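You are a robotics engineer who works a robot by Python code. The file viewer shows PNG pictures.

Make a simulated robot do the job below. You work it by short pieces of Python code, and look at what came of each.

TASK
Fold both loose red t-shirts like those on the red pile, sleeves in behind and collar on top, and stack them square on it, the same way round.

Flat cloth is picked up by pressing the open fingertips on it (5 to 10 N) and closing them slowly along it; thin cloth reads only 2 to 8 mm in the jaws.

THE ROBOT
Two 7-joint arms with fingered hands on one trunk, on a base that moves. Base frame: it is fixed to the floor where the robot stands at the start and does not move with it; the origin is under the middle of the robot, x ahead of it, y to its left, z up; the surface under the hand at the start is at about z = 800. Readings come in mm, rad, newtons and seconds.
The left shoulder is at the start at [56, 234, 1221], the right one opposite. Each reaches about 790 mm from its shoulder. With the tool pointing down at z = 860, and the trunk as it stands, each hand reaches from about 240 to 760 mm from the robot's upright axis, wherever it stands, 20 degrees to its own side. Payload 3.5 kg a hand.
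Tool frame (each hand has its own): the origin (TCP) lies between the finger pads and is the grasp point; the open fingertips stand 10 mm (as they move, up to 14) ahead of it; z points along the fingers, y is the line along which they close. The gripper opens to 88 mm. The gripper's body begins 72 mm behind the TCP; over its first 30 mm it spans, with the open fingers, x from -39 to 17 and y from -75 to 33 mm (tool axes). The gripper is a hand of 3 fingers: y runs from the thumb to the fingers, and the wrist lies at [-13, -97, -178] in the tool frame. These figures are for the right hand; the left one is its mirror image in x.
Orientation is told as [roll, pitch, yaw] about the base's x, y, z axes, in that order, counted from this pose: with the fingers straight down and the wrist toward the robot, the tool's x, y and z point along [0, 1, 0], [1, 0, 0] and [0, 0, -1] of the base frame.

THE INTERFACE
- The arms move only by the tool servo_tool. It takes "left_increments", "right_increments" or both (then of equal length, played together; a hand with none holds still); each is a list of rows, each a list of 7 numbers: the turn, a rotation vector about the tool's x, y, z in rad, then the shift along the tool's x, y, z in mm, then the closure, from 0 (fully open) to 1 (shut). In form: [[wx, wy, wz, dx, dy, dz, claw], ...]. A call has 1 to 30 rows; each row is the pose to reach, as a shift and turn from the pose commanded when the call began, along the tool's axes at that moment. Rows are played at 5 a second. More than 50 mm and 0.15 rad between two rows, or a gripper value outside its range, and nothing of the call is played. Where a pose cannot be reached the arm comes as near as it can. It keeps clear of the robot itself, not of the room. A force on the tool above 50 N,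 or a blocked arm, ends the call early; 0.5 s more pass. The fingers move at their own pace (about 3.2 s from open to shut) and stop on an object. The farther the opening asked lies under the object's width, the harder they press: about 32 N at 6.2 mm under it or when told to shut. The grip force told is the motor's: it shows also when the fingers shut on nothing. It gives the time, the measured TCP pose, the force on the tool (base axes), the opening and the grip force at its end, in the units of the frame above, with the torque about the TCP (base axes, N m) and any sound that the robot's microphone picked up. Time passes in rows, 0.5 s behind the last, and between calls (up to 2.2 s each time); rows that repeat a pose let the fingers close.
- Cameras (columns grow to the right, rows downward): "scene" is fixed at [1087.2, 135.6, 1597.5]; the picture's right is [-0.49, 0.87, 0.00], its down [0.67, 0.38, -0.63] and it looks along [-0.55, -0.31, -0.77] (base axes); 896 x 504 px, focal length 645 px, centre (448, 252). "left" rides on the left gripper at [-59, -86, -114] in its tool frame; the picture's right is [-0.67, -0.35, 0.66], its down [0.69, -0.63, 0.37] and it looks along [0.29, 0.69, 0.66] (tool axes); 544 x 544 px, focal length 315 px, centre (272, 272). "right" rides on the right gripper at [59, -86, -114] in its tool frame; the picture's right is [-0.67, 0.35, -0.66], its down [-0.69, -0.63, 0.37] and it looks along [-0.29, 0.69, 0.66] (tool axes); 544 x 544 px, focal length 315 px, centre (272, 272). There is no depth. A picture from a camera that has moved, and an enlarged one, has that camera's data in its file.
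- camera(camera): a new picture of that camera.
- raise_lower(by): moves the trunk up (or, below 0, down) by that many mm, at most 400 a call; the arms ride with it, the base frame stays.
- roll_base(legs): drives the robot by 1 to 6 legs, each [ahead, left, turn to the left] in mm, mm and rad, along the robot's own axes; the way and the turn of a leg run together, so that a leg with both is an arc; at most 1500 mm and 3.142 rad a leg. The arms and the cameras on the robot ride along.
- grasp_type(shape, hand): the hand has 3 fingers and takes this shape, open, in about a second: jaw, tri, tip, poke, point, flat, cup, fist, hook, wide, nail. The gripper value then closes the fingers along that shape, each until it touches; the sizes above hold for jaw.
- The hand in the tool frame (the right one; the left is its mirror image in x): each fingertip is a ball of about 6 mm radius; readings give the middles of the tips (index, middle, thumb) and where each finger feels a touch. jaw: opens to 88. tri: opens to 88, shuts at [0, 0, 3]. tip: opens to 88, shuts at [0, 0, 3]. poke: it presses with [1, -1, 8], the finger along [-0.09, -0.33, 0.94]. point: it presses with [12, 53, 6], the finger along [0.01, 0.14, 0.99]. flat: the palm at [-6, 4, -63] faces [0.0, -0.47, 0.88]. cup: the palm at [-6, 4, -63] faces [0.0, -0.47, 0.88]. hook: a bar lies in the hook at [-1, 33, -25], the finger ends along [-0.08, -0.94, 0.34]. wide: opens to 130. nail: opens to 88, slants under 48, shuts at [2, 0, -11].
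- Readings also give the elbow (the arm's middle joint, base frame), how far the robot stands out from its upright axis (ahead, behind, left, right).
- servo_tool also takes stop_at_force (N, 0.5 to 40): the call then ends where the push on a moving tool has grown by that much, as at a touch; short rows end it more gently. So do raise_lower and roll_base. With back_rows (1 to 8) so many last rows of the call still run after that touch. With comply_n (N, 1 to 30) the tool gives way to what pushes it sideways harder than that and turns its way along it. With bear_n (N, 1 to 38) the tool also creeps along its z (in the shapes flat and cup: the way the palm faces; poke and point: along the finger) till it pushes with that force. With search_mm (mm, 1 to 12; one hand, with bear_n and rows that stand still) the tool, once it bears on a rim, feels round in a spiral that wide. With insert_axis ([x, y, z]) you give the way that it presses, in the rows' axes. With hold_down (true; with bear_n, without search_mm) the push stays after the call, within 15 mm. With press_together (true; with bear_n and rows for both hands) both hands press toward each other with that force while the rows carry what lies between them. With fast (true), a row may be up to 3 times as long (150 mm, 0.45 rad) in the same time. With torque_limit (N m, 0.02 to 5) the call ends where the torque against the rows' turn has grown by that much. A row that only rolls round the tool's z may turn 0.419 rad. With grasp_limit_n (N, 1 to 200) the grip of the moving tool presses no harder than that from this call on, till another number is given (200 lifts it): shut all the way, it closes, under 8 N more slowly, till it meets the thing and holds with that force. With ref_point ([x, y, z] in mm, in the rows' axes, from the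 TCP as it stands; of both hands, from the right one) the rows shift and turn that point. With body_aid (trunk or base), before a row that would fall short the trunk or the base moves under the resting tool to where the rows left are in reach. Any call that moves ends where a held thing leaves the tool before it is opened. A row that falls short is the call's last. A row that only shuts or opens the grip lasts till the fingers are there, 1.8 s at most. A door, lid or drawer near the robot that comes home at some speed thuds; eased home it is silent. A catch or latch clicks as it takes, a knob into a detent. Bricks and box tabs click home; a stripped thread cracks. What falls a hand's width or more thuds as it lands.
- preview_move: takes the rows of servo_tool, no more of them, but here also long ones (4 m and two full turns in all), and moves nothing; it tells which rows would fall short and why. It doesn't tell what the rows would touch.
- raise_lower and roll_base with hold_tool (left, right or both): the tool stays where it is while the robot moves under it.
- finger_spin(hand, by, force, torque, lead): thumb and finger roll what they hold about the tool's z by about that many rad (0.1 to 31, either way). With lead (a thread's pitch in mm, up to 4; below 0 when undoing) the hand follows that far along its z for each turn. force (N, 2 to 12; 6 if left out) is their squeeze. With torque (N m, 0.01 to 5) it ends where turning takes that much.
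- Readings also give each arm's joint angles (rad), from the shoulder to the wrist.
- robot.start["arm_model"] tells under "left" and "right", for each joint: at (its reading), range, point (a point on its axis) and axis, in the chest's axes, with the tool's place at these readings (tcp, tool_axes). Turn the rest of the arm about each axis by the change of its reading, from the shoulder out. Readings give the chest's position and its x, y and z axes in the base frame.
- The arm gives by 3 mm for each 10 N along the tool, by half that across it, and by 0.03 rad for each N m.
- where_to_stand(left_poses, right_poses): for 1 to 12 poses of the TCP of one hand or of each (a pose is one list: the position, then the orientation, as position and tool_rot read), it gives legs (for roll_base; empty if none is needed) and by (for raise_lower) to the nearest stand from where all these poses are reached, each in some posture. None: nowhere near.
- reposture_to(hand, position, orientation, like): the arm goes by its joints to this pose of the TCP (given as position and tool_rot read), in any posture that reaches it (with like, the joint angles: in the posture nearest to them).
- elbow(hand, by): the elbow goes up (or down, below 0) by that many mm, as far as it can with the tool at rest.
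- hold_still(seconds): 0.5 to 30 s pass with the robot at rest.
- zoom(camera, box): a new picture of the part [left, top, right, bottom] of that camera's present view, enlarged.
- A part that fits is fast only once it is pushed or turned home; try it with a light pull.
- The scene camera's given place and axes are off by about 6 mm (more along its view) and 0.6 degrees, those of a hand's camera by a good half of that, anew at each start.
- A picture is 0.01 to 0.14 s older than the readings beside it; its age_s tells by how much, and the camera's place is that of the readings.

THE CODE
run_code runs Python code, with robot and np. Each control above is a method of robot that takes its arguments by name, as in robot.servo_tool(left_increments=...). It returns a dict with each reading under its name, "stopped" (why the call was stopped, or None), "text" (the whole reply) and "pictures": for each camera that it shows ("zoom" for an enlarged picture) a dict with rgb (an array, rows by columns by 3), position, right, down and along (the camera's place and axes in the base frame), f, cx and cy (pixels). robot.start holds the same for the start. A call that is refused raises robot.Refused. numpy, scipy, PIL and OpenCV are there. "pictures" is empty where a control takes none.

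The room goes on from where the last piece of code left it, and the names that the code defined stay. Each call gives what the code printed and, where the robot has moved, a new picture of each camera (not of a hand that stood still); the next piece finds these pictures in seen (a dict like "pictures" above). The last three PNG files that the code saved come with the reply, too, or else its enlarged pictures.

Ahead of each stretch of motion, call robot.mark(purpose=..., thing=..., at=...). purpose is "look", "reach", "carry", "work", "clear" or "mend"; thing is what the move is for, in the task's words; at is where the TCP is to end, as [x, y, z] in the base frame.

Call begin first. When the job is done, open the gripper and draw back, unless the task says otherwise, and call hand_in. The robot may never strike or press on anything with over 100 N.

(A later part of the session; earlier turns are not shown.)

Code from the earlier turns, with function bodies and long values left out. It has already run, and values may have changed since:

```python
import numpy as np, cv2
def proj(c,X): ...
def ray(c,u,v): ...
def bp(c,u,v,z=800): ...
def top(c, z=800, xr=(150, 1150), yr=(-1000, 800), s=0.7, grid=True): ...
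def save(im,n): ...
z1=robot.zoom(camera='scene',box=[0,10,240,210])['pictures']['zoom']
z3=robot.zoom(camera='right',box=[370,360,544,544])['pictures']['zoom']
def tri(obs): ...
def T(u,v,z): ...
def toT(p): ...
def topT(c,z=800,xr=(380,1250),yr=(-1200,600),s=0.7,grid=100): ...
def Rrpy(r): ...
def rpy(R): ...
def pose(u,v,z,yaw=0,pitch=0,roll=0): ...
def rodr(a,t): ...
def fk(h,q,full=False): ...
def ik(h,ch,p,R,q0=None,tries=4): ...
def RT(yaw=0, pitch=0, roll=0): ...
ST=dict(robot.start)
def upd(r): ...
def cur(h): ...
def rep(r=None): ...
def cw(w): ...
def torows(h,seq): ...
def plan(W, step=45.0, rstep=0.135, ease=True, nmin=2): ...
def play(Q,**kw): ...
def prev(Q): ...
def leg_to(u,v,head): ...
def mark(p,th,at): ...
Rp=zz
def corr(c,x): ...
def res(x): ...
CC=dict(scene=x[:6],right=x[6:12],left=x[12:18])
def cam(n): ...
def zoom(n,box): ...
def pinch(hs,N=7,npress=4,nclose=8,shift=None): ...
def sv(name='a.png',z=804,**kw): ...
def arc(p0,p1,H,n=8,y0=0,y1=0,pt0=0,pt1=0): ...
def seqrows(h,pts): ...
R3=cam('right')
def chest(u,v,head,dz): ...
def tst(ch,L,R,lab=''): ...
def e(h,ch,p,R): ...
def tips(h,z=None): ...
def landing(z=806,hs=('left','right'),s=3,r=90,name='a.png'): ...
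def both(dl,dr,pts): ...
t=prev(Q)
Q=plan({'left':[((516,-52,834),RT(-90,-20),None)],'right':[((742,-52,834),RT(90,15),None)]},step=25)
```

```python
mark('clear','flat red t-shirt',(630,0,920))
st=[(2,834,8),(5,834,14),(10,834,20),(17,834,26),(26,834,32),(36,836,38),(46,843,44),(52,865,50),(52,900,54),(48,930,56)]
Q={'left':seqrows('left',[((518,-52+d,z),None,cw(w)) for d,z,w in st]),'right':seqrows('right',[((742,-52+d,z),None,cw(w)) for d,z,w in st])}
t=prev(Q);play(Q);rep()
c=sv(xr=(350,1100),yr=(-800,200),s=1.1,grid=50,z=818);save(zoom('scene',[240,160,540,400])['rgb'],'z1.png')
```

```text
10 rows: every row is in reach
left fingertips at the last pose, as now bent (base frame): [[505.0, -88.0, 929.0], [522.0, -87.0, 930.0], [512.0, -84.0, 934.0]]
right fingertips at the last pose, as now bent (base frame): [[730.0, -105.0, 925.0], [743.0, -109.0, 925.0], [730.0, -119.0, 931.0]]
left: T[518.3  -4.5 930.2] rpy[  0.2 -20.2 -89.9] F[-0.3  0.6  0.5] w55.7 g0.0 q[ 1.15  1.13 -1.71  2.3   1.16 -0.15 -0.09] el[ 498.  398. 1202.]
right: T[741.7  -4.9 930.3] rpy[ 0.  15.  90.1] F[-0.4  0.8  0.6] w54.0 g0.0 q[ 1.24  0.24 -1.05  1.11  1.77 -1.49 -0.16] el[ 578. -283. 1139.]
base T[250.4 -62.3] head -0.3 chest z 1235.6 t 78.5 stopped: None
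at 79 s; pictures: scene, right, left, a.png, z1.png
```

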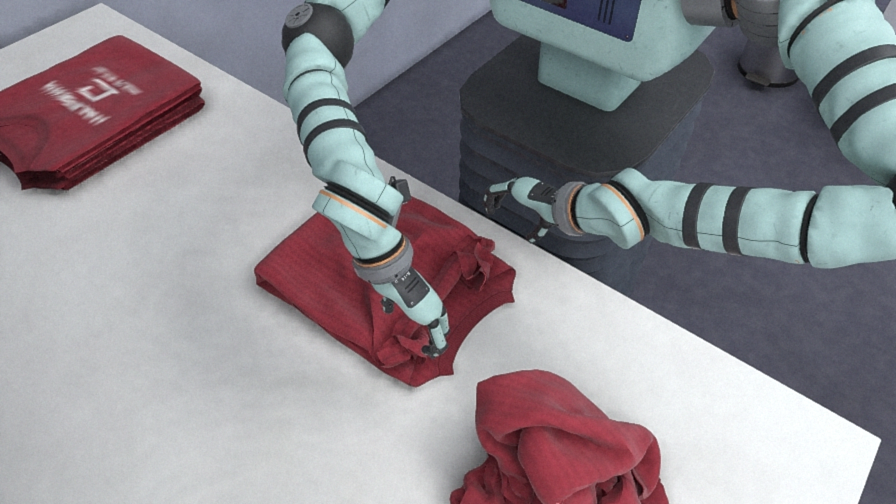

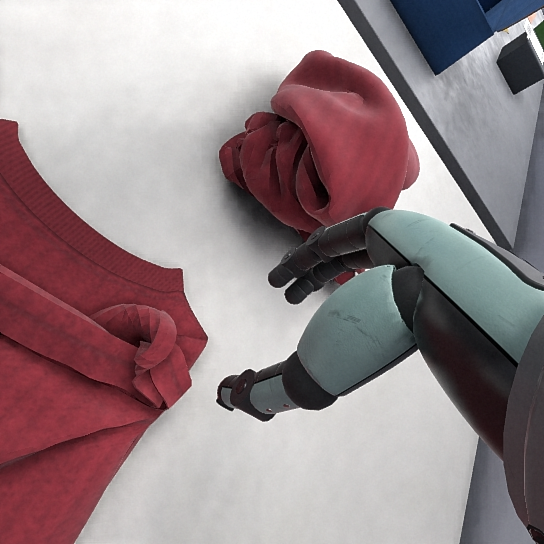

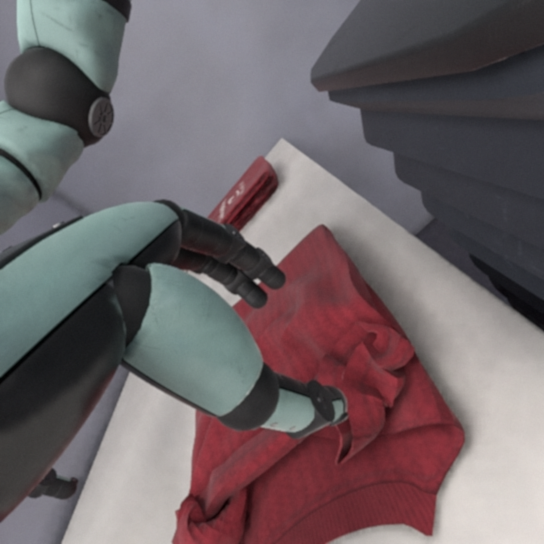

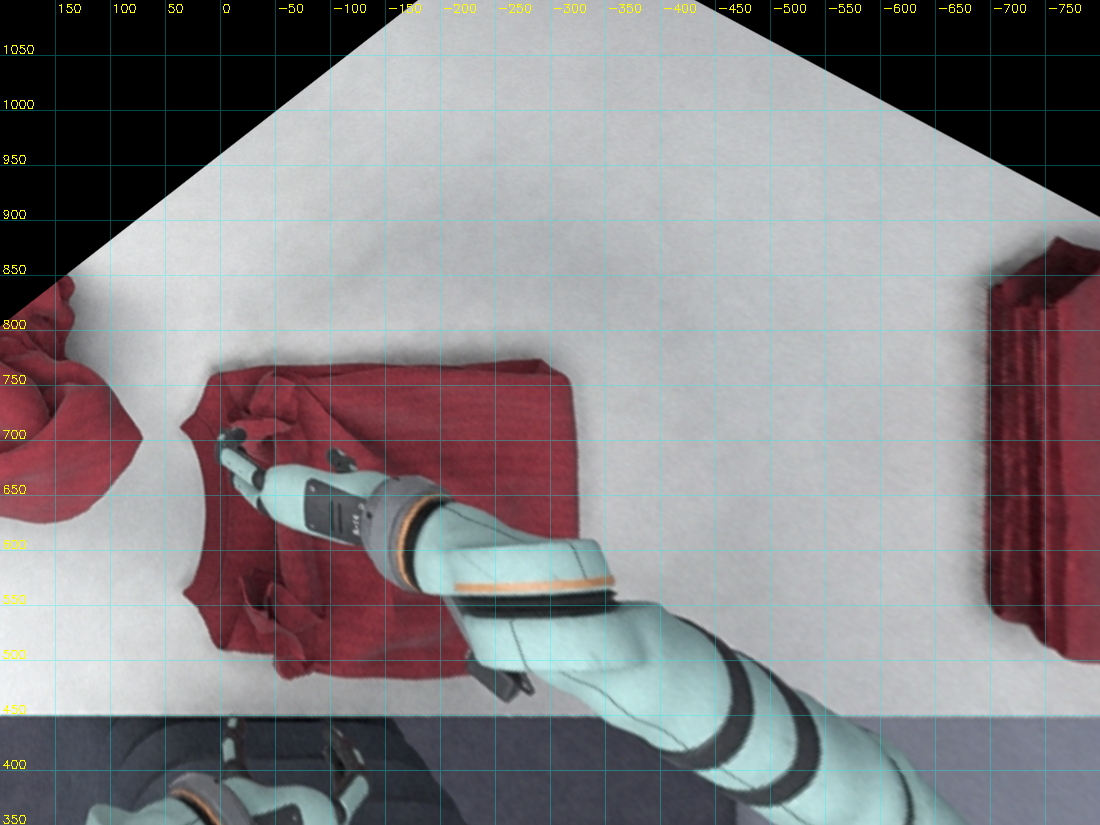

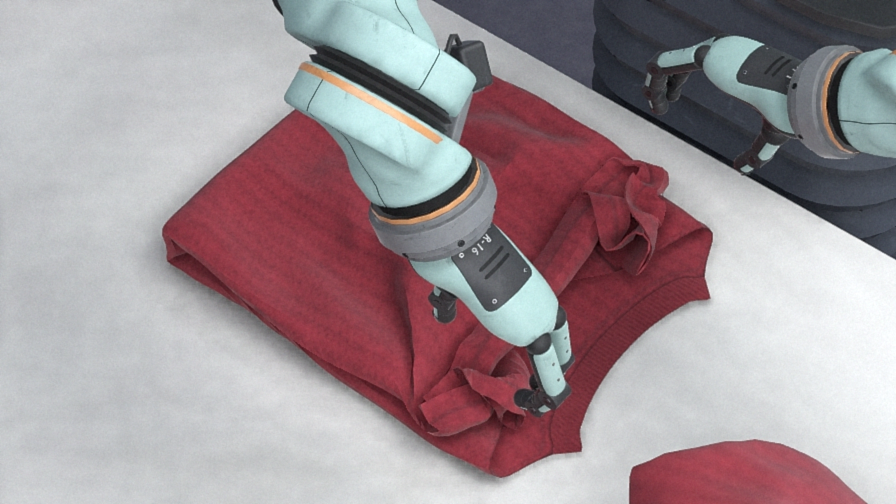

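```python
c=cam('scene');save(topT(c,935,xr=(0,600),yr=(-350,250),s=1,grid=50),'a.png')
for bu,bv,hd in ((230,-62,-20),(230,-100,-20),(225,-62,-30),(225,-110,-30),(220,-62,-40),(250,-130,0)):
    ch=chest(bu,bv,hd,30);print(bu,bv,hd)
    tst(ch,((737,-312,810),RT(-90)),((533,-312,810),RT(-90)))
    tst(ch,((720,-200,1000),RT(-80,-20)),((520,-235,1000),RT(-80,-20)))
```

```text
230 -62 -20
 L 3.7 [ 1.22 -0.07 -1.14  0.2   2.05 -0.86 -0.88] [ 555.  -37. 1113.] R 0.0 [ 0.23  0.01 -0.59  1.7   0.51 -2.61  2.75] [ 251. -305.  941.]
 L 0.0 [ 0.66  0.44 -0.41  1.74  1.39 -1.29  0.03] [ 562.  174. 1024.] R 1.4 [ 2.81 -0.38 -2.36  1.93  2.67 -1.02  2.98] [ 365.  -80. 1397.]
230 -100 -20
 L 0.0 [ 0.98  0.1  -0.72  0.68  1.46 -1.04 -0.58] [ 570.   -5. 1066.] R 0.0 [ 0.22 -0.09 -0.63  1.66  0.45 -2.64  2.79] [ 254. -313.  943.]
 L 0.0 [ 0.57  0.47 -0.32  1.81  1.45 -1.37 -0.01] [ 547.  158. 1013.] R 5.7 [ 2.82 -0.38 -2.28  1.84  2.76 -1.14  2.98] [ 361. -115. 1398.]
225 -62 -30
 L 0.0 [ 0.89  0.22 -0.65  0.82  1.36 -1.04 -0.43] [ 592.   16. 1052.] R 0.0 [ 0.4  -0.03 -0.74  1.53  0.59 -2.55  2.76] [ 251. -311.  957.]
 L 0.0 [ 0.49  0.59 -0.27  1.9   1.38 -1.29  0.11] [ 579.  181. 1017.] R 11.4 [ 0.26 -0.38 -0.89  1.83 -0.04 -2.84  2.35] [ 253. -196.  971.]
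225 -110 -30
 L 0.0 [ 0.75  0.34 -0.61  1.07  1.35 -1.12 -0.35] [ 592.   21. 1030.] R 0.0 [ 0.37 -0.14 -0.78  1.48  0.53 -2.59  2.82] [ 255. -321.  958.]
 L 0.0 [ 0.37  0.58 -0.11  1.98  1.48 -1.41  0.04] [ 553.  156. 1001.] R 11.3 [ 2.8  -0.38 -2.17  1.7   2.67 -1.26  2.98] [ 353. -148. 1395.]
220 -62 -40
 L 0.0 [ 0.71  0.45 -0.58  1.12  1.32 -1.07 -0.25] [ 617.   36. 1031.] R 0.0 [ 0.58 -0.08 -0.92  1.34  0.68 -2.44  2.76] [ 251. -316.  982.]
 L 0.0 [ 0.28  0.66 -0.06  2.04  1.38 -1.33  0.15] [ 585.  180. 1008.] R 5.9 [ 2.75 -0.38 -2.17  1.67  2.47 -1.24  2.98] [ 347. -130. 1390.]
250 -130 0
 L 18.9 [ 1.27 -0.27 -1.39  0.2   2.27 -0.86 -1.01] [ 517.  -52. 1116.] R 0.0 [-0.1  -0.13 -0.45  1.93  0.29 -2.69  2.82] [ 258. -319.  936.]
 L 0.0 [ 0.81  0.26 -0.55  1.57  1.56 -1.34 -0.18] [ 513.  141. 1036.] R 27.1 [ 2.82 -0.3  -2.36  2.11  2.84 -0.94  2.98] [ 387. -113. 1417.]
at 79 s; pictures: a.png
```

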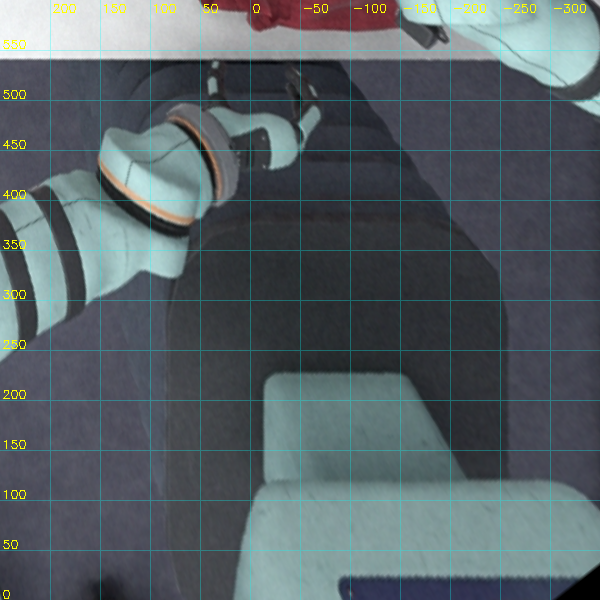

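```python
mark('reach','folded red t-shirt',(635,-312,815))
upd(robot.roll_base(legs=[leg_to(212,-95,-27)]));rep()
Q=plan({'right':[((670,-360,950),RT(20,5),cw(48)),((580,-380,930),RT(-45),None),((536,-325,885),RT(-85),None),((533,-312,850),RT(-90),None)],
        'left':[((540,-130,945),RT(-100,-10),cw(48)),((660,-170,940),RT(-92,-3),None),((733,-285,890),RT(-90),None),((737,-312,850),RT(-90),None)]});t=prev(Q)
```

```text
left: T[ 478.6 -161.3  930. ] rpy[   0.2  -20.3 -116.4] F[ 0.8 -0.9  0.8] w55.7 g0.0 q[ 1.15  1.13 -1.72  2.3   1.16 -0.15 -0.09] el[ 638.  208. 1202.]
right: T[ 678.3 -261.1  929.8] rpy[ 0.  15.  63.7] F[-0.   0.9 -0.4] w54.2 g0.1 q[ 1.24  0.24 -1.05  1.11  1.77 -1.49 -0.16] el[ 407. -438. 1139.]
base T[212.1 -91.6] head -26.6 chest z 1235.6 t 80.4 stopped: None
22 rows: right hand would fall short: row 20, 21, 22 (row 20: the arm would meet the robot's body; short by 5.0 mm and 0.035 rad; the last pose is in reach with the trunk moved by -100.0 mm; with body_aid the robot looks for a place from which the rows are in reach)
left fingertips at the last pose, as now bent (base frame): [[673.0, -451.0, 846.0], [688.0, -452.0, 847.0], [688.0, -384.0, 847.0]]
right fingertips at the last pose, as now bent (base frame): [[480.0, -422.0, 847.0], [466.0, -420.0, 847.0], [484.0, -353.0, 848.0]]
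at 80 s; pictures: scene, right, left
```

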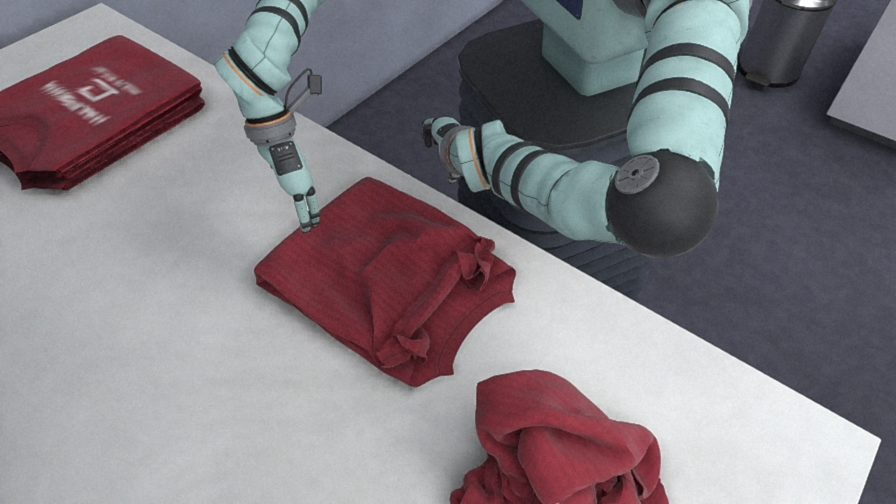

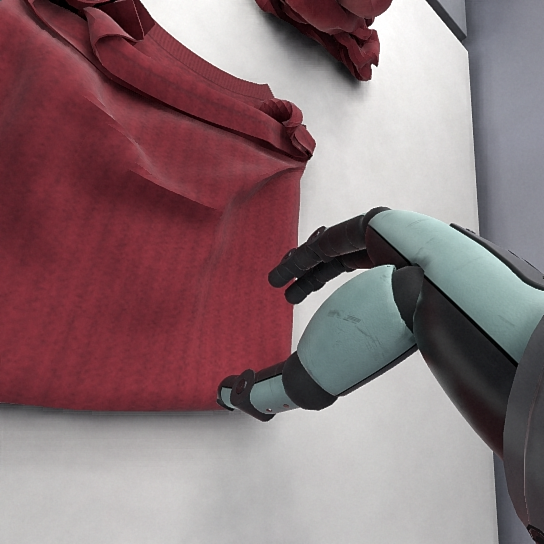

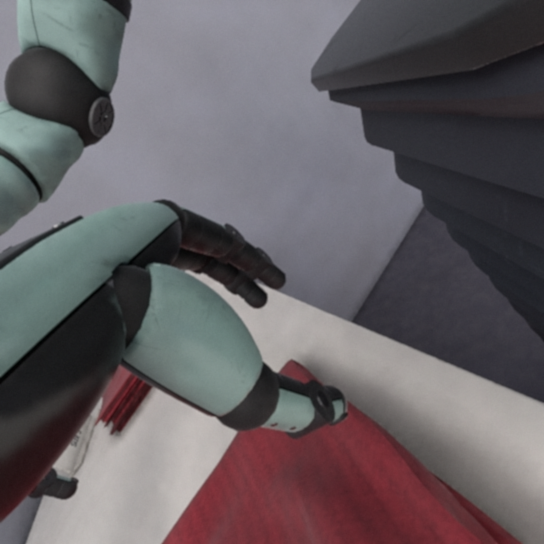

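```python
R7=cam('right');S7=cam('scene')
save(np.hstack([topT(R7,812,xr=(460,820),yr=(-400,60),s=1.3,grid=20),topT(S7,820,xr=(460,820),yr=(-400,60),s=1.3,grid=20)]),'a.png')
for yw in (-80,-72,-65):
    Q=plan({'right':[((670,-360,950),RT(20,5),cw(48)),((580,-380,930),RT(-40),None),((536,-325,885),RT(yw+5),None),((536,-312,810),RT(yw),None)],
        'left':[((540,-130,945),RT(-100,-10),cw(48)),((660,-170,940),RT(-92,-3),None),((733,-285,890),RT(-90),None),((737,-312,810),RT(-90),None)]});t=prev(Q)
```

```text
22 rows: every row is in reach
left fingertips at the last pose, as now bent (base frame): [[673.0, -451.0, 806.0], [688.0, -452.0, 807.0], [688.0, -384.0, 807.0]]
right fingertips at the last pose, as now bent (base frame): [[489.0, -422.0, 807.0], [475.0, -423.0, 807.0], [481.0, -354.0, 808.0]]
21 rows: every row is in reach
left fingertips at the last pose, as now bent (base frame): [[673.0, -451.0, 806.0], [688.0, -452.0, 807.0], [688.0, -384.0, 807.0]]
right fingertips at the last pose, as now bent (base frame): [[494.0, -421.0, 807.0], [480.0, -423.0, 807.0], [477.0, -354.0, 808.0]]
21 rows: every row is in reach
left fingertips at the last pose, as now bent (base frame): [[673.0, -451.0, 806.0], [688.0, -452.0, 807.0], [688.0, -384.0, 807.0]]
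right fingertips at the last pose, as now bent (base frame): [[498.0, -420.0, 807.0], [484.0, -424.0, 807.0], [472.0, -355.0, 808.0]]
at 80 s; pictures: scene, a.png
```

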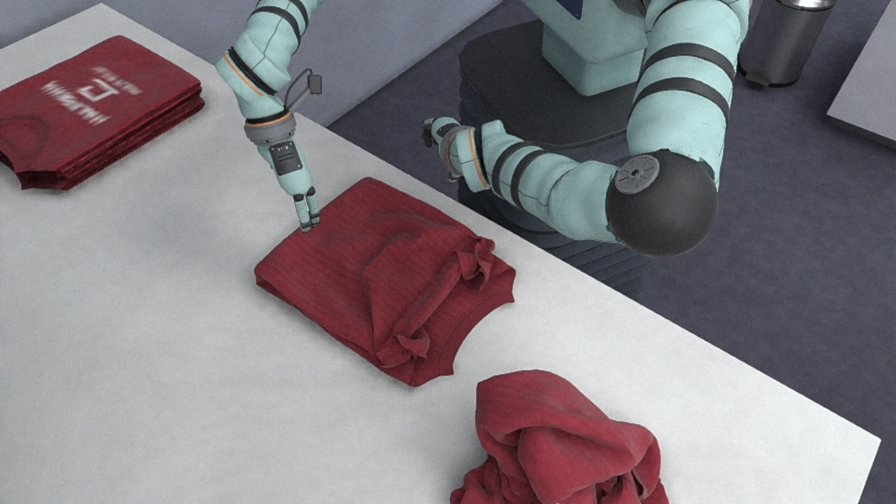

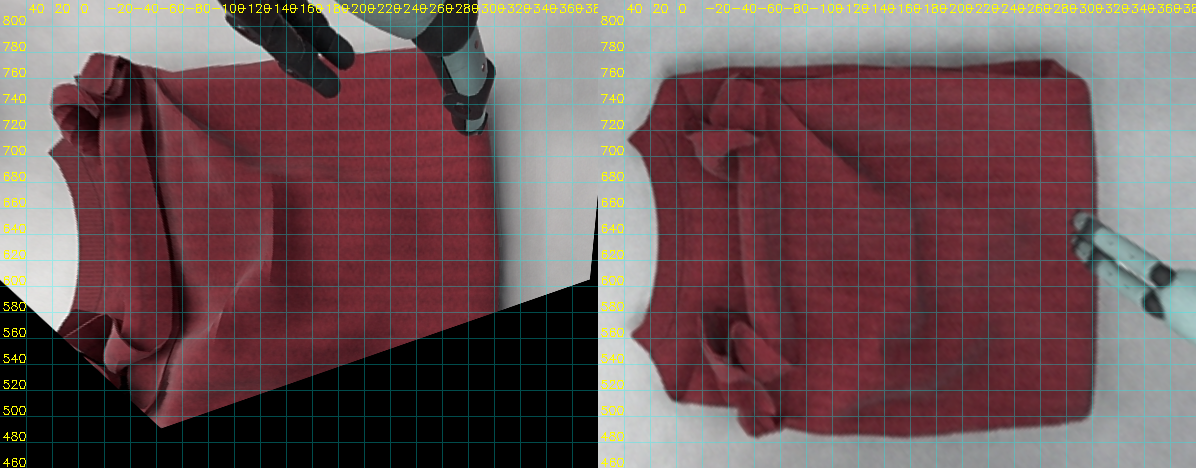

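```python
Q=plan({'right':[((670,-360,950),RT(20,5),cw(48)),((580,-380,930),RT(-40),None),((539,-323,885),RT(-75),None),((539,-310,850),RT(-80),None)],
        'left':[((540,-130,945),RT(-100,-10),cw(48)),((660,-170,940),RT(-92,-3),None),((733,-285,890),RT(-90),None),((738,-309,850),RT(-90),None)]});t=prev(Q)
if 'every row' in t: play(Q);rep();landing(812)
```

```text
21 rows: every row is in reach
left fingertips at the last pose, as now bent (base frame): [[674.0, -448.0, 846.0], [689.0, -449.0, 847.0], [689.0, -382.0, 847.0]]
right fingertips at the last pose, as now bent (base frame): [[492.0, -421.0, 847.0], [478.0, -421.0, 847.0], [485.0, -352.0, 848.0]]
left: T[ 738.1 -310.1  850. ] rpy[  0.    0.1 -89.9] F[-1.5 -0.7  1.7] w48.0 g0.0 q[ 1.22  0.5  -1.44  1.01  1.96 -0.68 -0.39] el[ 635.   26. 1143.]
right: T[ 538.2 -311.1  849.9] rpy[  0.   -0.3 -80. ] F[1.5 0.4 1.2] w49.0 g0.1 q[ 0.41 -0.04 -0.76  1.67  0.71 -2.74  2.78] el[ 256. -338.  958.]
base T[212.1 -91.5] head -26.6 chest z 1235.1 t 86.0 stopped: None
at 86 s; pictures: scene, right, left, a.png
```

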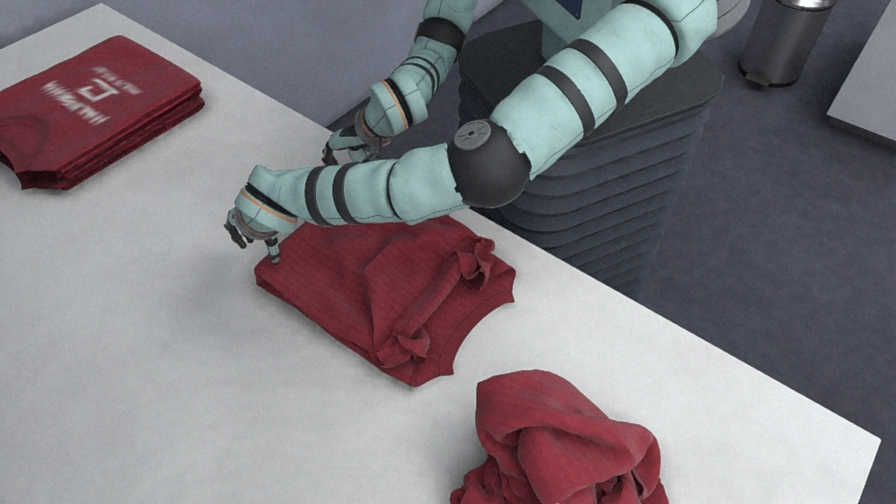

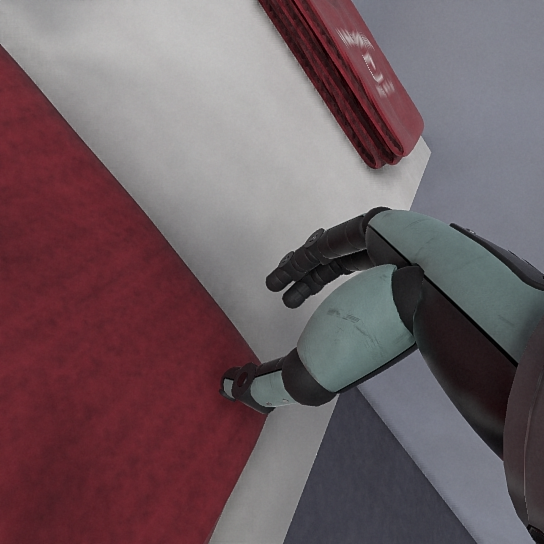

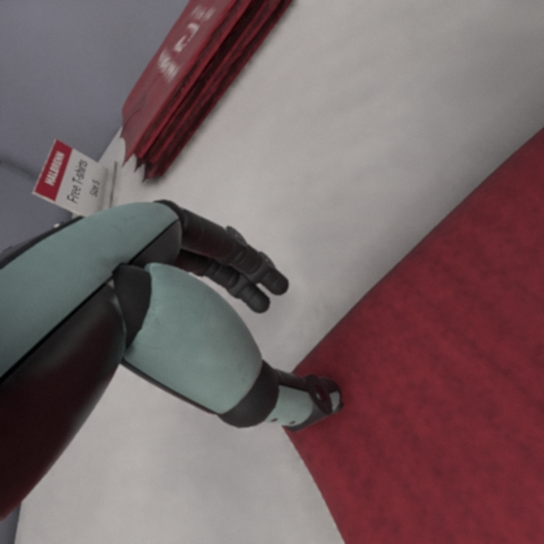

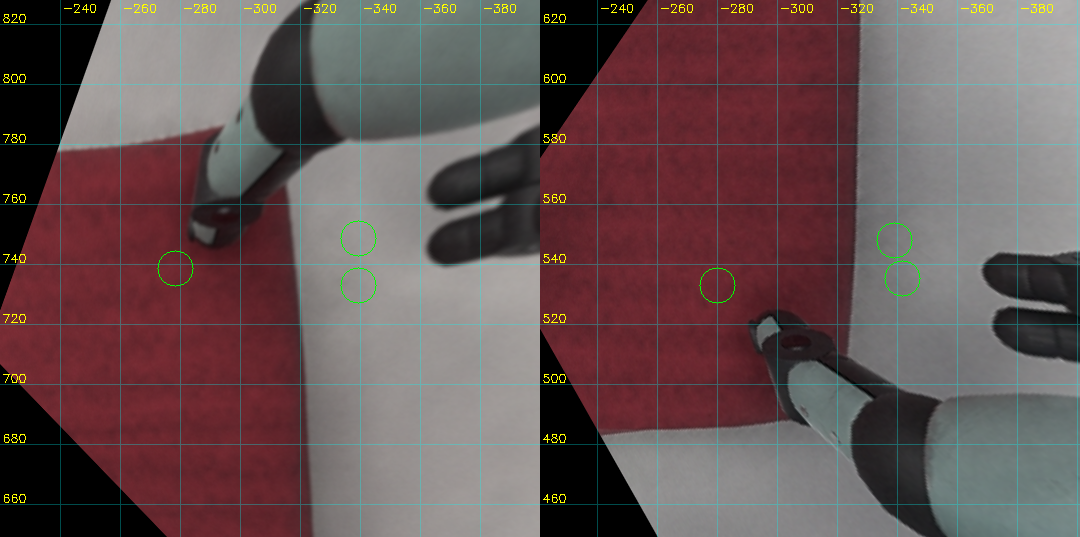

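```python
play(plan({'left':[((738,-307,824),RT(-90,1.5),None)],'right':[((538,-310,824),RT(-80,1.5),None)]},step=20))
r=pinch(['left','right'],N=8,npress=5,nclose=9);rep();print(ST['left_fingertips'],ST['right_fingertips'])
save(zoom('scene',[220,140,420,320])['rgb'],'z1.png');save(zoom('left',[180,230,380,430])['rgb'],'z2.png');save(zoom('right',[160,230,360,430])['rgb'],'z3.png')
```

```text
left: T[ 738.5 -306.6  815.5] rpy[  0.1   1.3 -89.9] F[0.7 0.3 7.7] w7.0 g32.1 q[ 1.16  0.41 -1.41  0.86  1.98 -0.7  -0.51] el[ 620.   12. 1120.]
right: T[ 538.1 -309.2  814.3] rpy[  0.    1.9 -80.1] F[ 0.5 -0.5  8.1] w8.2 g32.2 q[ 0.4  -0.01 -0.78  1.58  0.6  -2.5   2.66] el[ 252. -344.  957.]
base T[212.1 -91.5] head -26.6 chest z 1236.0 t 92.7 stopped: None
[[-4.6, 9.9, 3.6], [10.4, 11.3, 2.6], [-2.0, -4.3, -0.4]] [[5.0, 10.0, 3.2], [-9.5, 9.7, 2.6], [0.9, -4.7, -0.1]]
at 93 s; pictures: scene, right, left, z1.png, z2.png, z3.png
```

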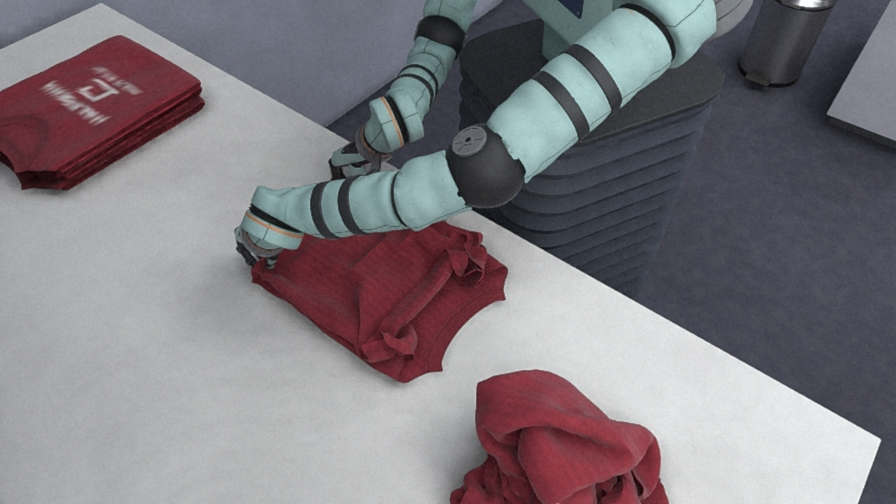

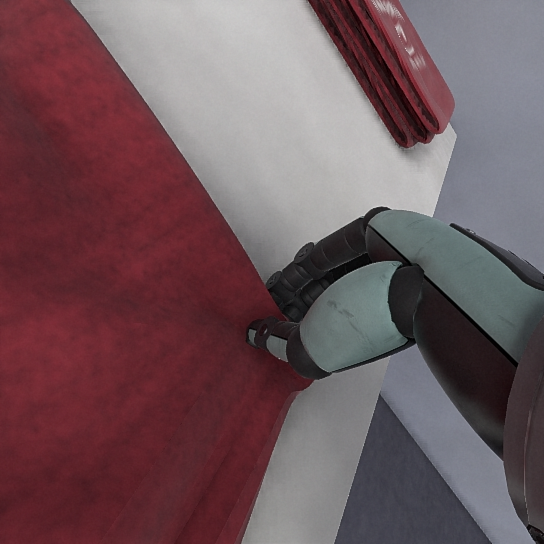

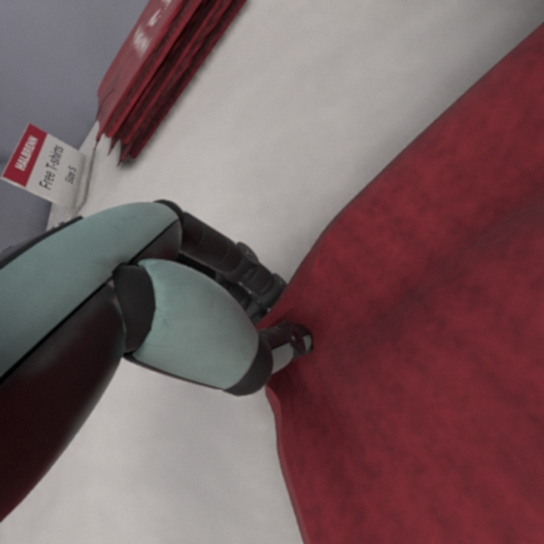

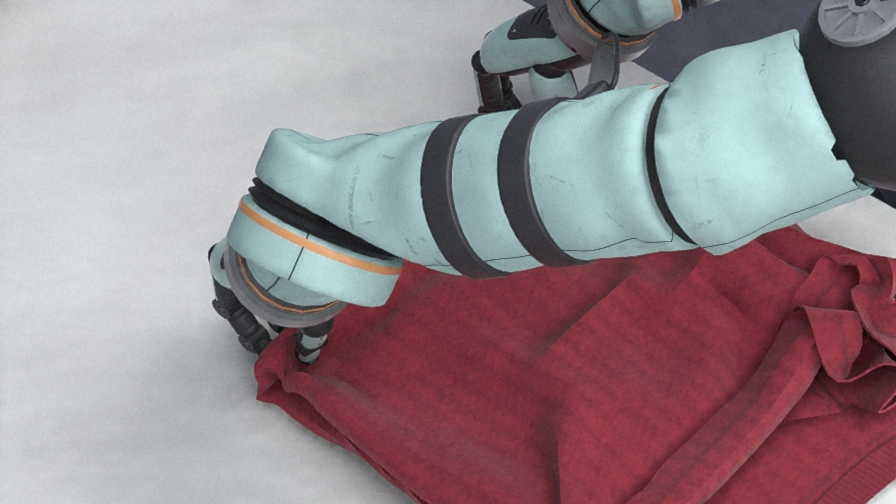

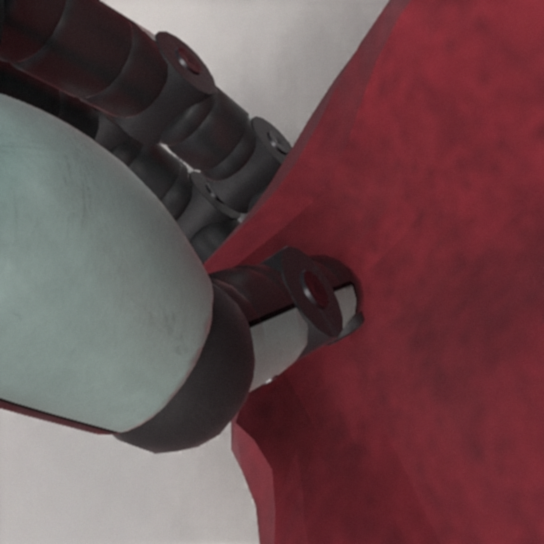

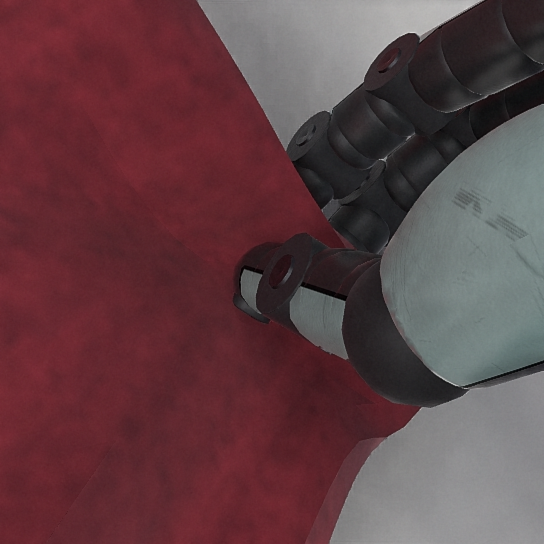

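```python
def pair(pts,half=100,offL=0,offR=10):
    W={'left':[],'right':[]}
    for q in pts:
        u,v,z,psi,pt=q[:5];hf=q[5] if len(q)>5 else half;a=np.radians(psi);l=np.array([-np.sin(a),np.cos(a),0])
        for h,s,o in (('left',1,offL),('right',-1,offR)):
            W[h].append((tuple(np.array([u,v,z])+s*hf*l),RT(psi,pt)@RT(0).T@RT(o),None))
    return W
mark('carry','folded red t-shirt',(560,-845,875))
Q=plan(pair([(640,-315,850,-88,0),(645,-335,930,-82,-4),(655,-355,1040,-70,-12),(665,-355,1160,-50,-27),(665,-335,1235,-30,-42)]),step=35);t=prev(Q)
if 'every row' in t: play(Q);rep()
```

```text
15 rows: every row is in reach
left fingertips at the last pose, as now bent (base frame): [[674.0, -361.0, 1236.0], [684.0, -350.0, 1236.0], [667.0, -351.0, 1228.0]]
right fingertips at the last pose, as now bent (base frame): [[556.0, -507.0, 1236.0], [548.0, -520.0, 1238.0], [542.0, -505.0, 1229.0]]
left: T[ 714.7 -248.5 1231.6] rpy[  0.2 -42.2 -30.5] F[-0.8 -0.5  0.9] w4.8 g31.6 q[ 1.62  1.01 -1.27  2.24  0.94 -1.8   2.18] el[ 654.  129. 1313.]
right: T[ 614.2 -421.2 1232.5] rpy[ -9.  -41.  -16.2] F[ 1.9  0.9 -0.5] w2.6 g31.1 q[ 0.97  0.55 -0.45  2.29  0.8  -2.11  1.41] el[ 324. -529. 1107.]
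base T[212.1 -91.5] head -26.6 chest z 1235.9 t 97.0 stopped: None
at 97 s; pictures: scene, right, left
```

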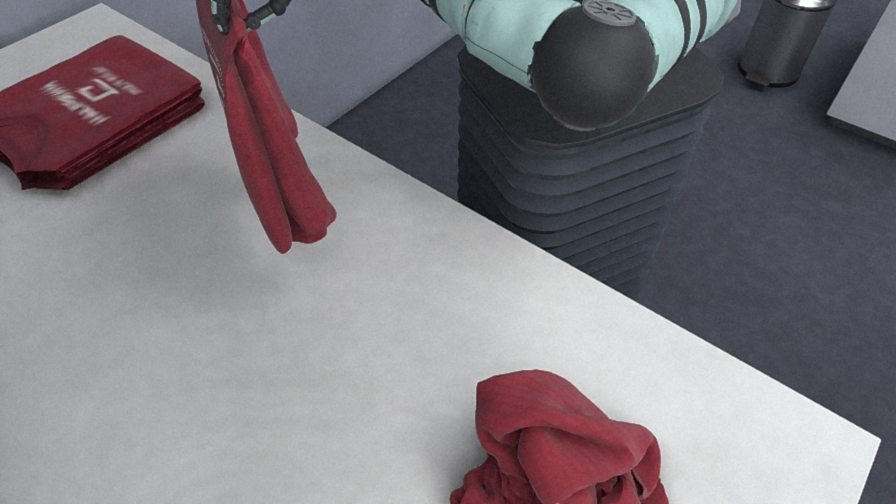

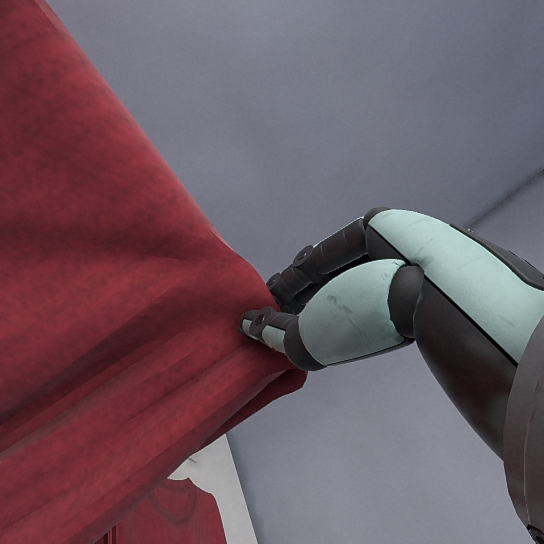

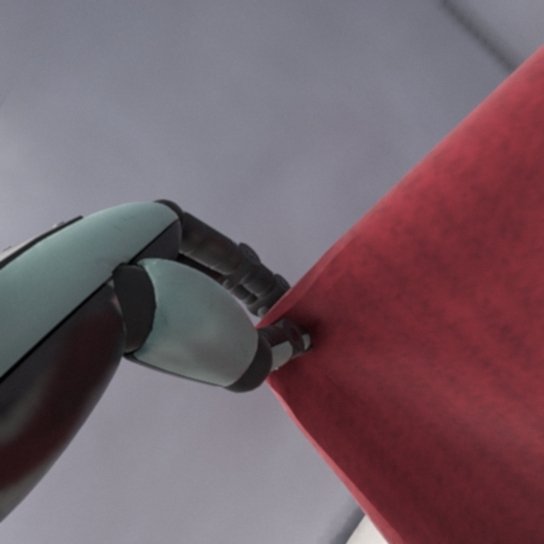

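```python
z1c=corr(z1,CC['scene']);z3c=corr(z3,CC['right']);Rpc=corr(Rp,CC['right'])
for n,o in dict(tipL=[(z1c,42,410),(R3,347,110)],shL=[(z1c,138,404),(R3,326,100),(Rpc,241,66)],txt=[(z1c,235,290),(z3c,277,250)]).items():
    X,e_=tri(o);print(n,toT(X).round(),e_)
save(np.hstack([topT(z1c,857,xr=(480,940),yr=(-1040,-660),s=1.3,grid=50),topT(Rpc,857,xr=(480,940),yr=(-1040,-660),s=1.3,grid=50),topT(R3,857,xr=(480,940),yr=(-1040,-660),s=1.3,grid=50)]),'a.png')
save(zoom('scene',[160,0,400,270])['rgb'],'z1.png')
```

```text
tipL [ 874. -774.  840.] [array([1.6, 1.9]), array([ 1.2, -0.1])]
shL [ 835. -713.  856.] [array([-2.8, -1.8]), array([-0.2,  0.7]), array([-1.7, -0.3])]
txt [ 727. -767.  853.] [array([0.6, 1. ]), array([1. , 0.4])]
at 98 s; pictures: a.png, z1.png
```

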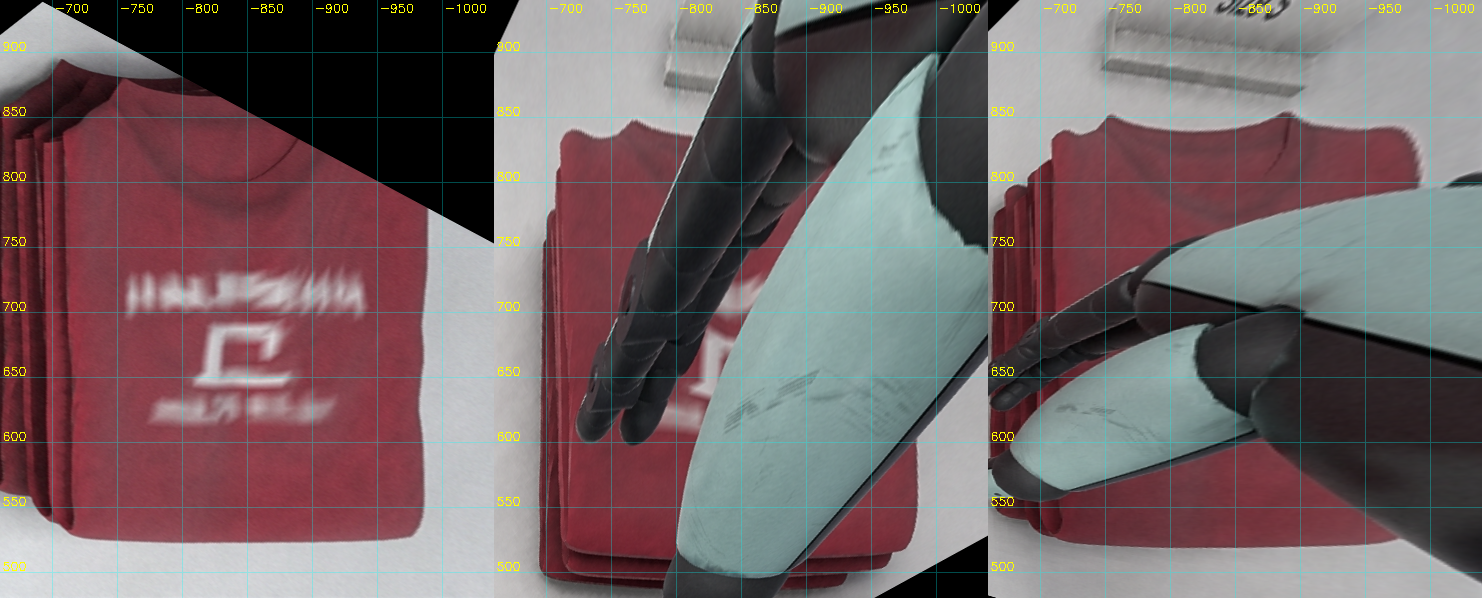

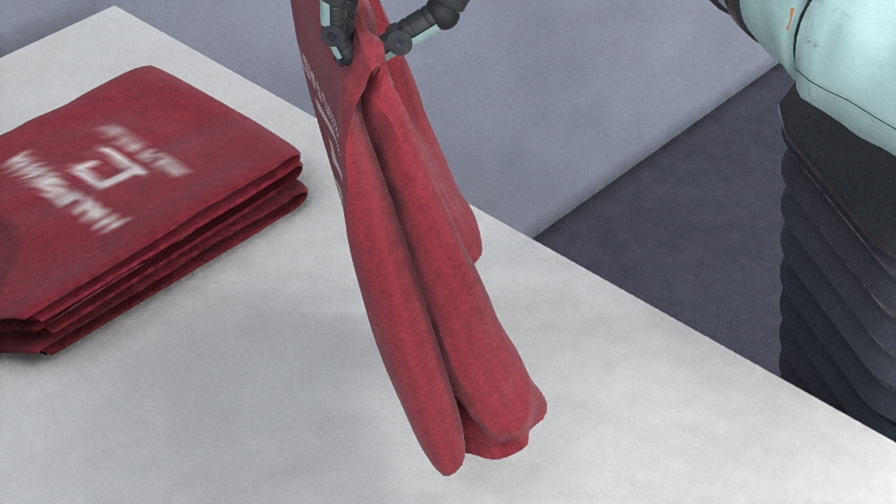

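```python
upd(robot.roll_base(legs=[leg_to(135,-615,-20)]));rep()
Q1=plan(pair([(730,-835,1240,-10,-45),(868,-848,1215,0,-50)]),step=30);t=prev(Q1)
```

```text
left: T[ 650.1 -719.  1231.4] rpy[  0.1 -41.7 -23.7] F[-0.2 -0.3  0.7] w4.8 g32.4 q[ 1.63  1.01 -1.26  2.24  0.95 -1.8   2.18] el[ 547. -350. 1314.]
right: T[ 570.6 -902.2 1231.8] rpy[ -8.8 -41.3  -9.7] F[ 1.3 -0.3  0. ] w2.6 g31.8 q[ 0.96  0.55 -0.45  2.29  0.79 -2.1   1.41] el[  293. -1042.  1107.]
base T[ 131.7 -621.1] head -19.9 chest z 1235.9 t 101.9 stopped: None
12 rows: every row is in reach
left fingertips at the last pose, as now bent (base frame): [[756.0, -874.0, 1221.0], [758.0, -864.0, 1221.0], [747.0, -868.0, 1212.0]]
right fingertips at the last pose, as now bent (base frame): [[729.0, -1059.0, 1221.0], [726.0, -1069.0, 1220.0], [718.0, -1058.0, 1212.0]]
at 102 s; pictures: scene, right, left
```

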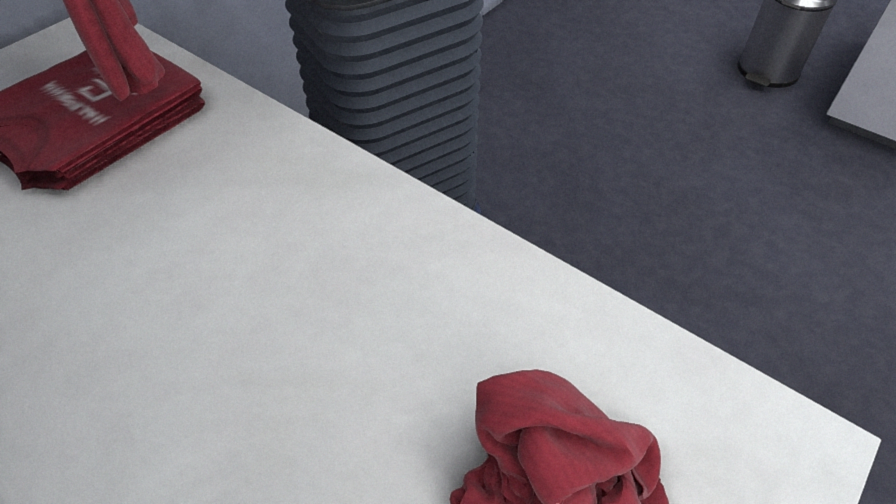

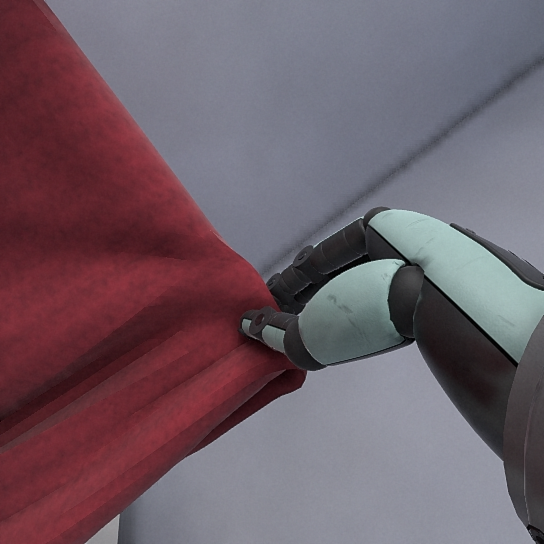

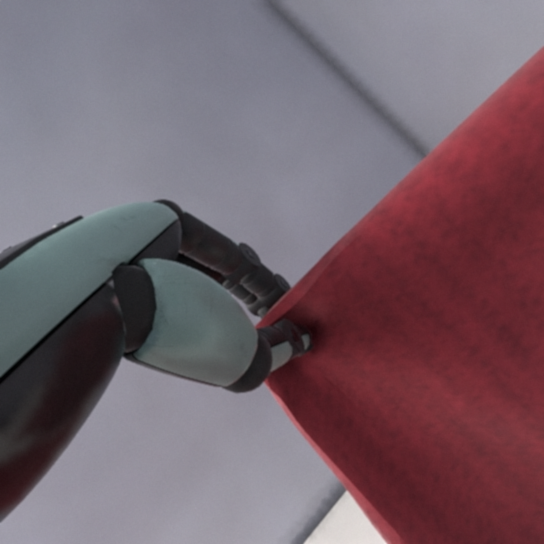

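```python
c=zoom('scene',[0,0,240,135]);save(c['rgb'],'z1.png')
S8=cam('scene')
for uv in ((121,100),(140,94),(164,70)):
    print(uv,[toT(bp(S8,*uv,z)).round() for z in (900,920,940,960)])
```

```text
(121, 100) [array([ 679., -724.,  900.]), array([ 690., -695.,  920.]), array([ 701., -666.,  940.]), array([ 711., -637.,  960.])]
(140, 94) [array([ 648., -713.,  900.]), array([ 660., -684.,  920.]), array([ 672., -655.,  940.]), array([ 683., -626.,  960.])]
(164, 70) [array([ 578., -739.,  900.]), array([ 591., -710.,  920.]), array([ 605., -680.,  940.]), array([ 619., -651.,  960.])]
at 104 s; pictures: z1.png
```

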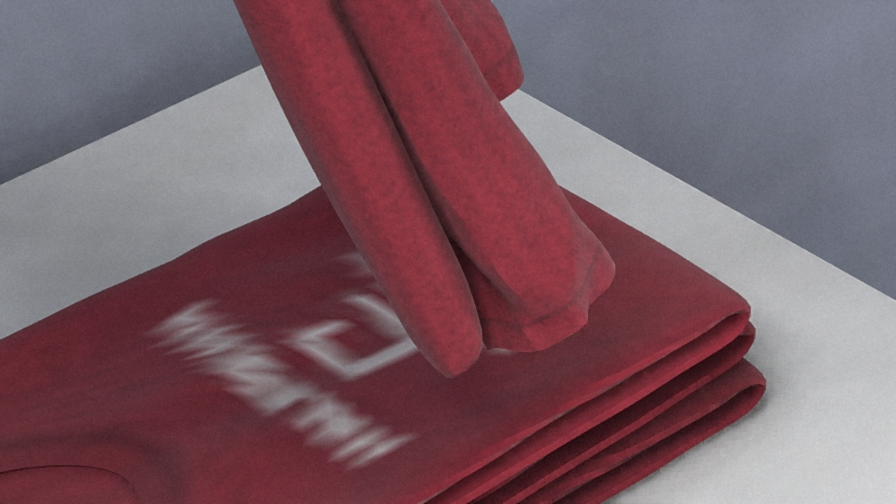

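```python
Q1=plan(pair([(740,-835,1240,-10,-46),(870,-848,1225,0,-52),(903,-848,1192,0,-52),(875,-848,1150,0,-50),(780,-848,1065,0,-47)]),step=26);t=prev(Q1)
if 'every row' in t:
    play(Q1);rep();save(zoom('scene',[0,20,300,220])['rgb'],'z1.png')
```

```text
22 rows: right hand would fall short: row 13, 14, 15, 16 (row 13: the arm is stretched; short by 8.0 mm and 0.0 rad; another posture of the arm reaches the last pose; with body_aid the robot looks for a place from which the rows are in reach)
left fingertips at the last pose, as now bent (base frame): [[669.0, -861.0, 1070.0], [672.0, -851.0, 1070.0], [659.0, -855.0, 1062.0]]
right fingertips at the last pose, as now bent (base frame): [[643.0, -1046.0, 1070.0], [640.0, -1056.0, 1070.0], [631.0, -1045.0, 1062.0]]
at 104 s; pictures: scene
```

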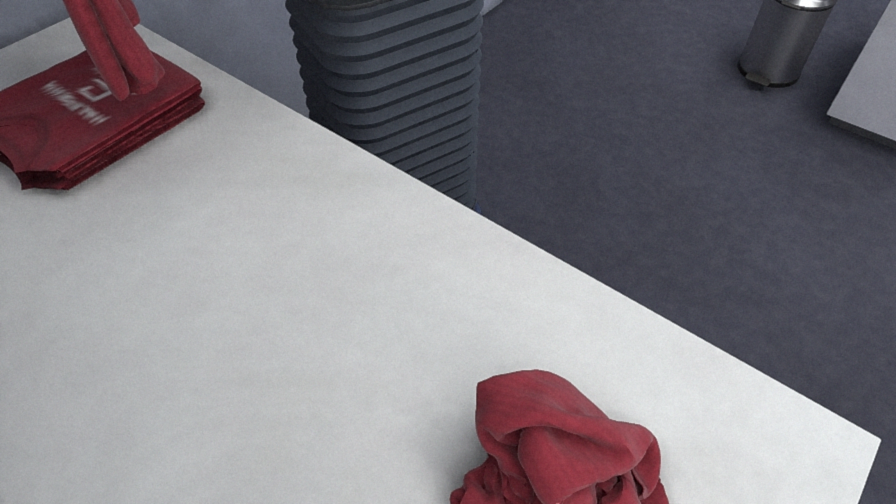

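```python
Q1=plan(pair([(740,-835,1240,-10,-46),(860,-848,1225,0,-54),(885,-848,1188,0,-56),(864,-848,1148,0,-53),(778,-848,1065,0,-47)]),step=26);t=prev(Q1)
if 'every row' in t:
    play(Q1);rep();save(zoom('scene',[0,20,300,220])['rgb'],'z1.png')
```

```text
21 rows: right hand would fall short: row 14 (row 14: the arm is stretched; short by 27.0 mm and 0.017 rad; another posture of the arm reaches the last pose; with body_aid the robot looks for a place from which the rows are in reach)
left fingertips at the last pose, as now bent (base frame): [[667.0, -861.0, 1070.0], [670.0, -851.0, 1070.0], [657.0, -854.0, 1062.0]]
right fingertips at the last pose, as now bent (base frame): [[641.0, -1046.0, 1070.0], [638.0, -1056.0, 1070.0], [629.0, -1045.0, 1062.0]]
at 104 s; pictures: scene
```

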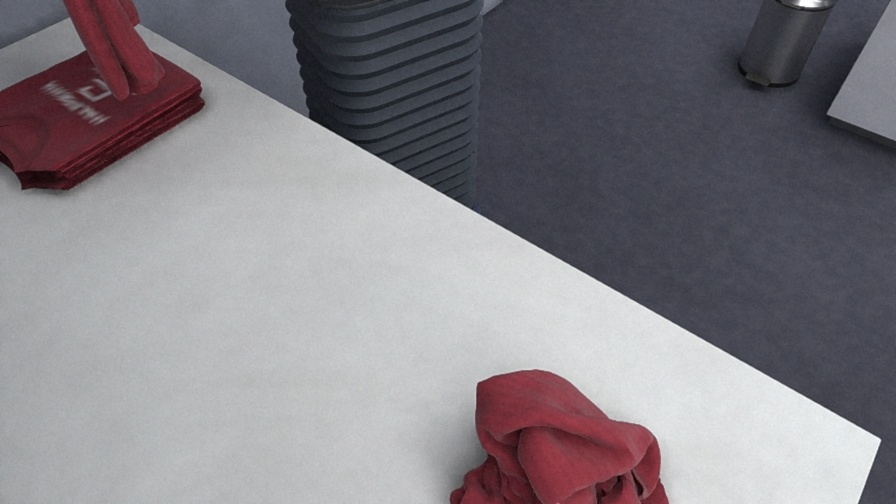

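```python
upd(robot.roll_base(legs=[leg_to(138,-645,-11)]));rep()
Q1=plan(pair([(750,-815,1238,-6,-46),(870,-848,1225,0,-50),(900,-848,1190,0,-50),(874,-848,1149,0,-49),(780,-848,1065,0,-46)]),step=26);t=prev(Q1)
if 'every row' in t:
    play(Q1);rep();save(zoom('scene',[0,20,300,220])['rgb'],'z1.png')
```

```text
left: T[ 664.9 -662.2 1231.1] rpy[  0.1 -41.7 -14.9] F[0.2 0.4 1.6] w4.8 g31.7 q[ 1.63  1.01 -1.26  2.24  0.95 -1.8   2.18] el[ 506. -314. 1314.]
right: T[ 614.4 -855.4 1231.8] rpy[ -8.9 -41.3  -0.8] F[ 1.2  1.5 -0.6] w2.4 g32.4 q[ 0.96  0.55 -0.45  2.29  0.79 -2.1   1.41] el[  361. -1037.  1107.]
base T[ 136.9 -643.7] head -11.3 chest z 1235.9 t 105.9 stopped: None
21 rows: every row is in reach
left fingertips at the last pose, as now bent (base frame): [[668.0, -862.0, 1070.0], [671.0, -852.0, 1070.0], [659.0, -855.0, 1062.0]]
right fingertips at the last pose, as now bent (base frame): [[642.0, -1047.0, 1070.0], [638.0, -1057.0, 1069.0], [630.0, -1045.0, 1062.0]]
left: T[ 779.3 -746.9 1065.6] rpy[ -0.1 -46.3   0. ] F[ 0.2 -0.2  2.3] w4.6 g31.9 q[ 1.41  0.42 -1.45  1.42  0.49 -1.75  2.34] el[ 526. -459. 1191.]
right: T[ 780.  -947.1 1065.8] rpy[-10.5 -45.1  14.2] F[1.1 1.4 0.9] w2.2 g32.5 q[ 0.76  0.58 -0.44  1.48  0.4  -0.57  0.56] el[  315. -1052.  1061.]
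base T[ 136.9 -643.7] head -11.3 chest z 1235.3 t 111.5 stopped: None
at 112 s; pictures: scene, right, left, z1.png
```

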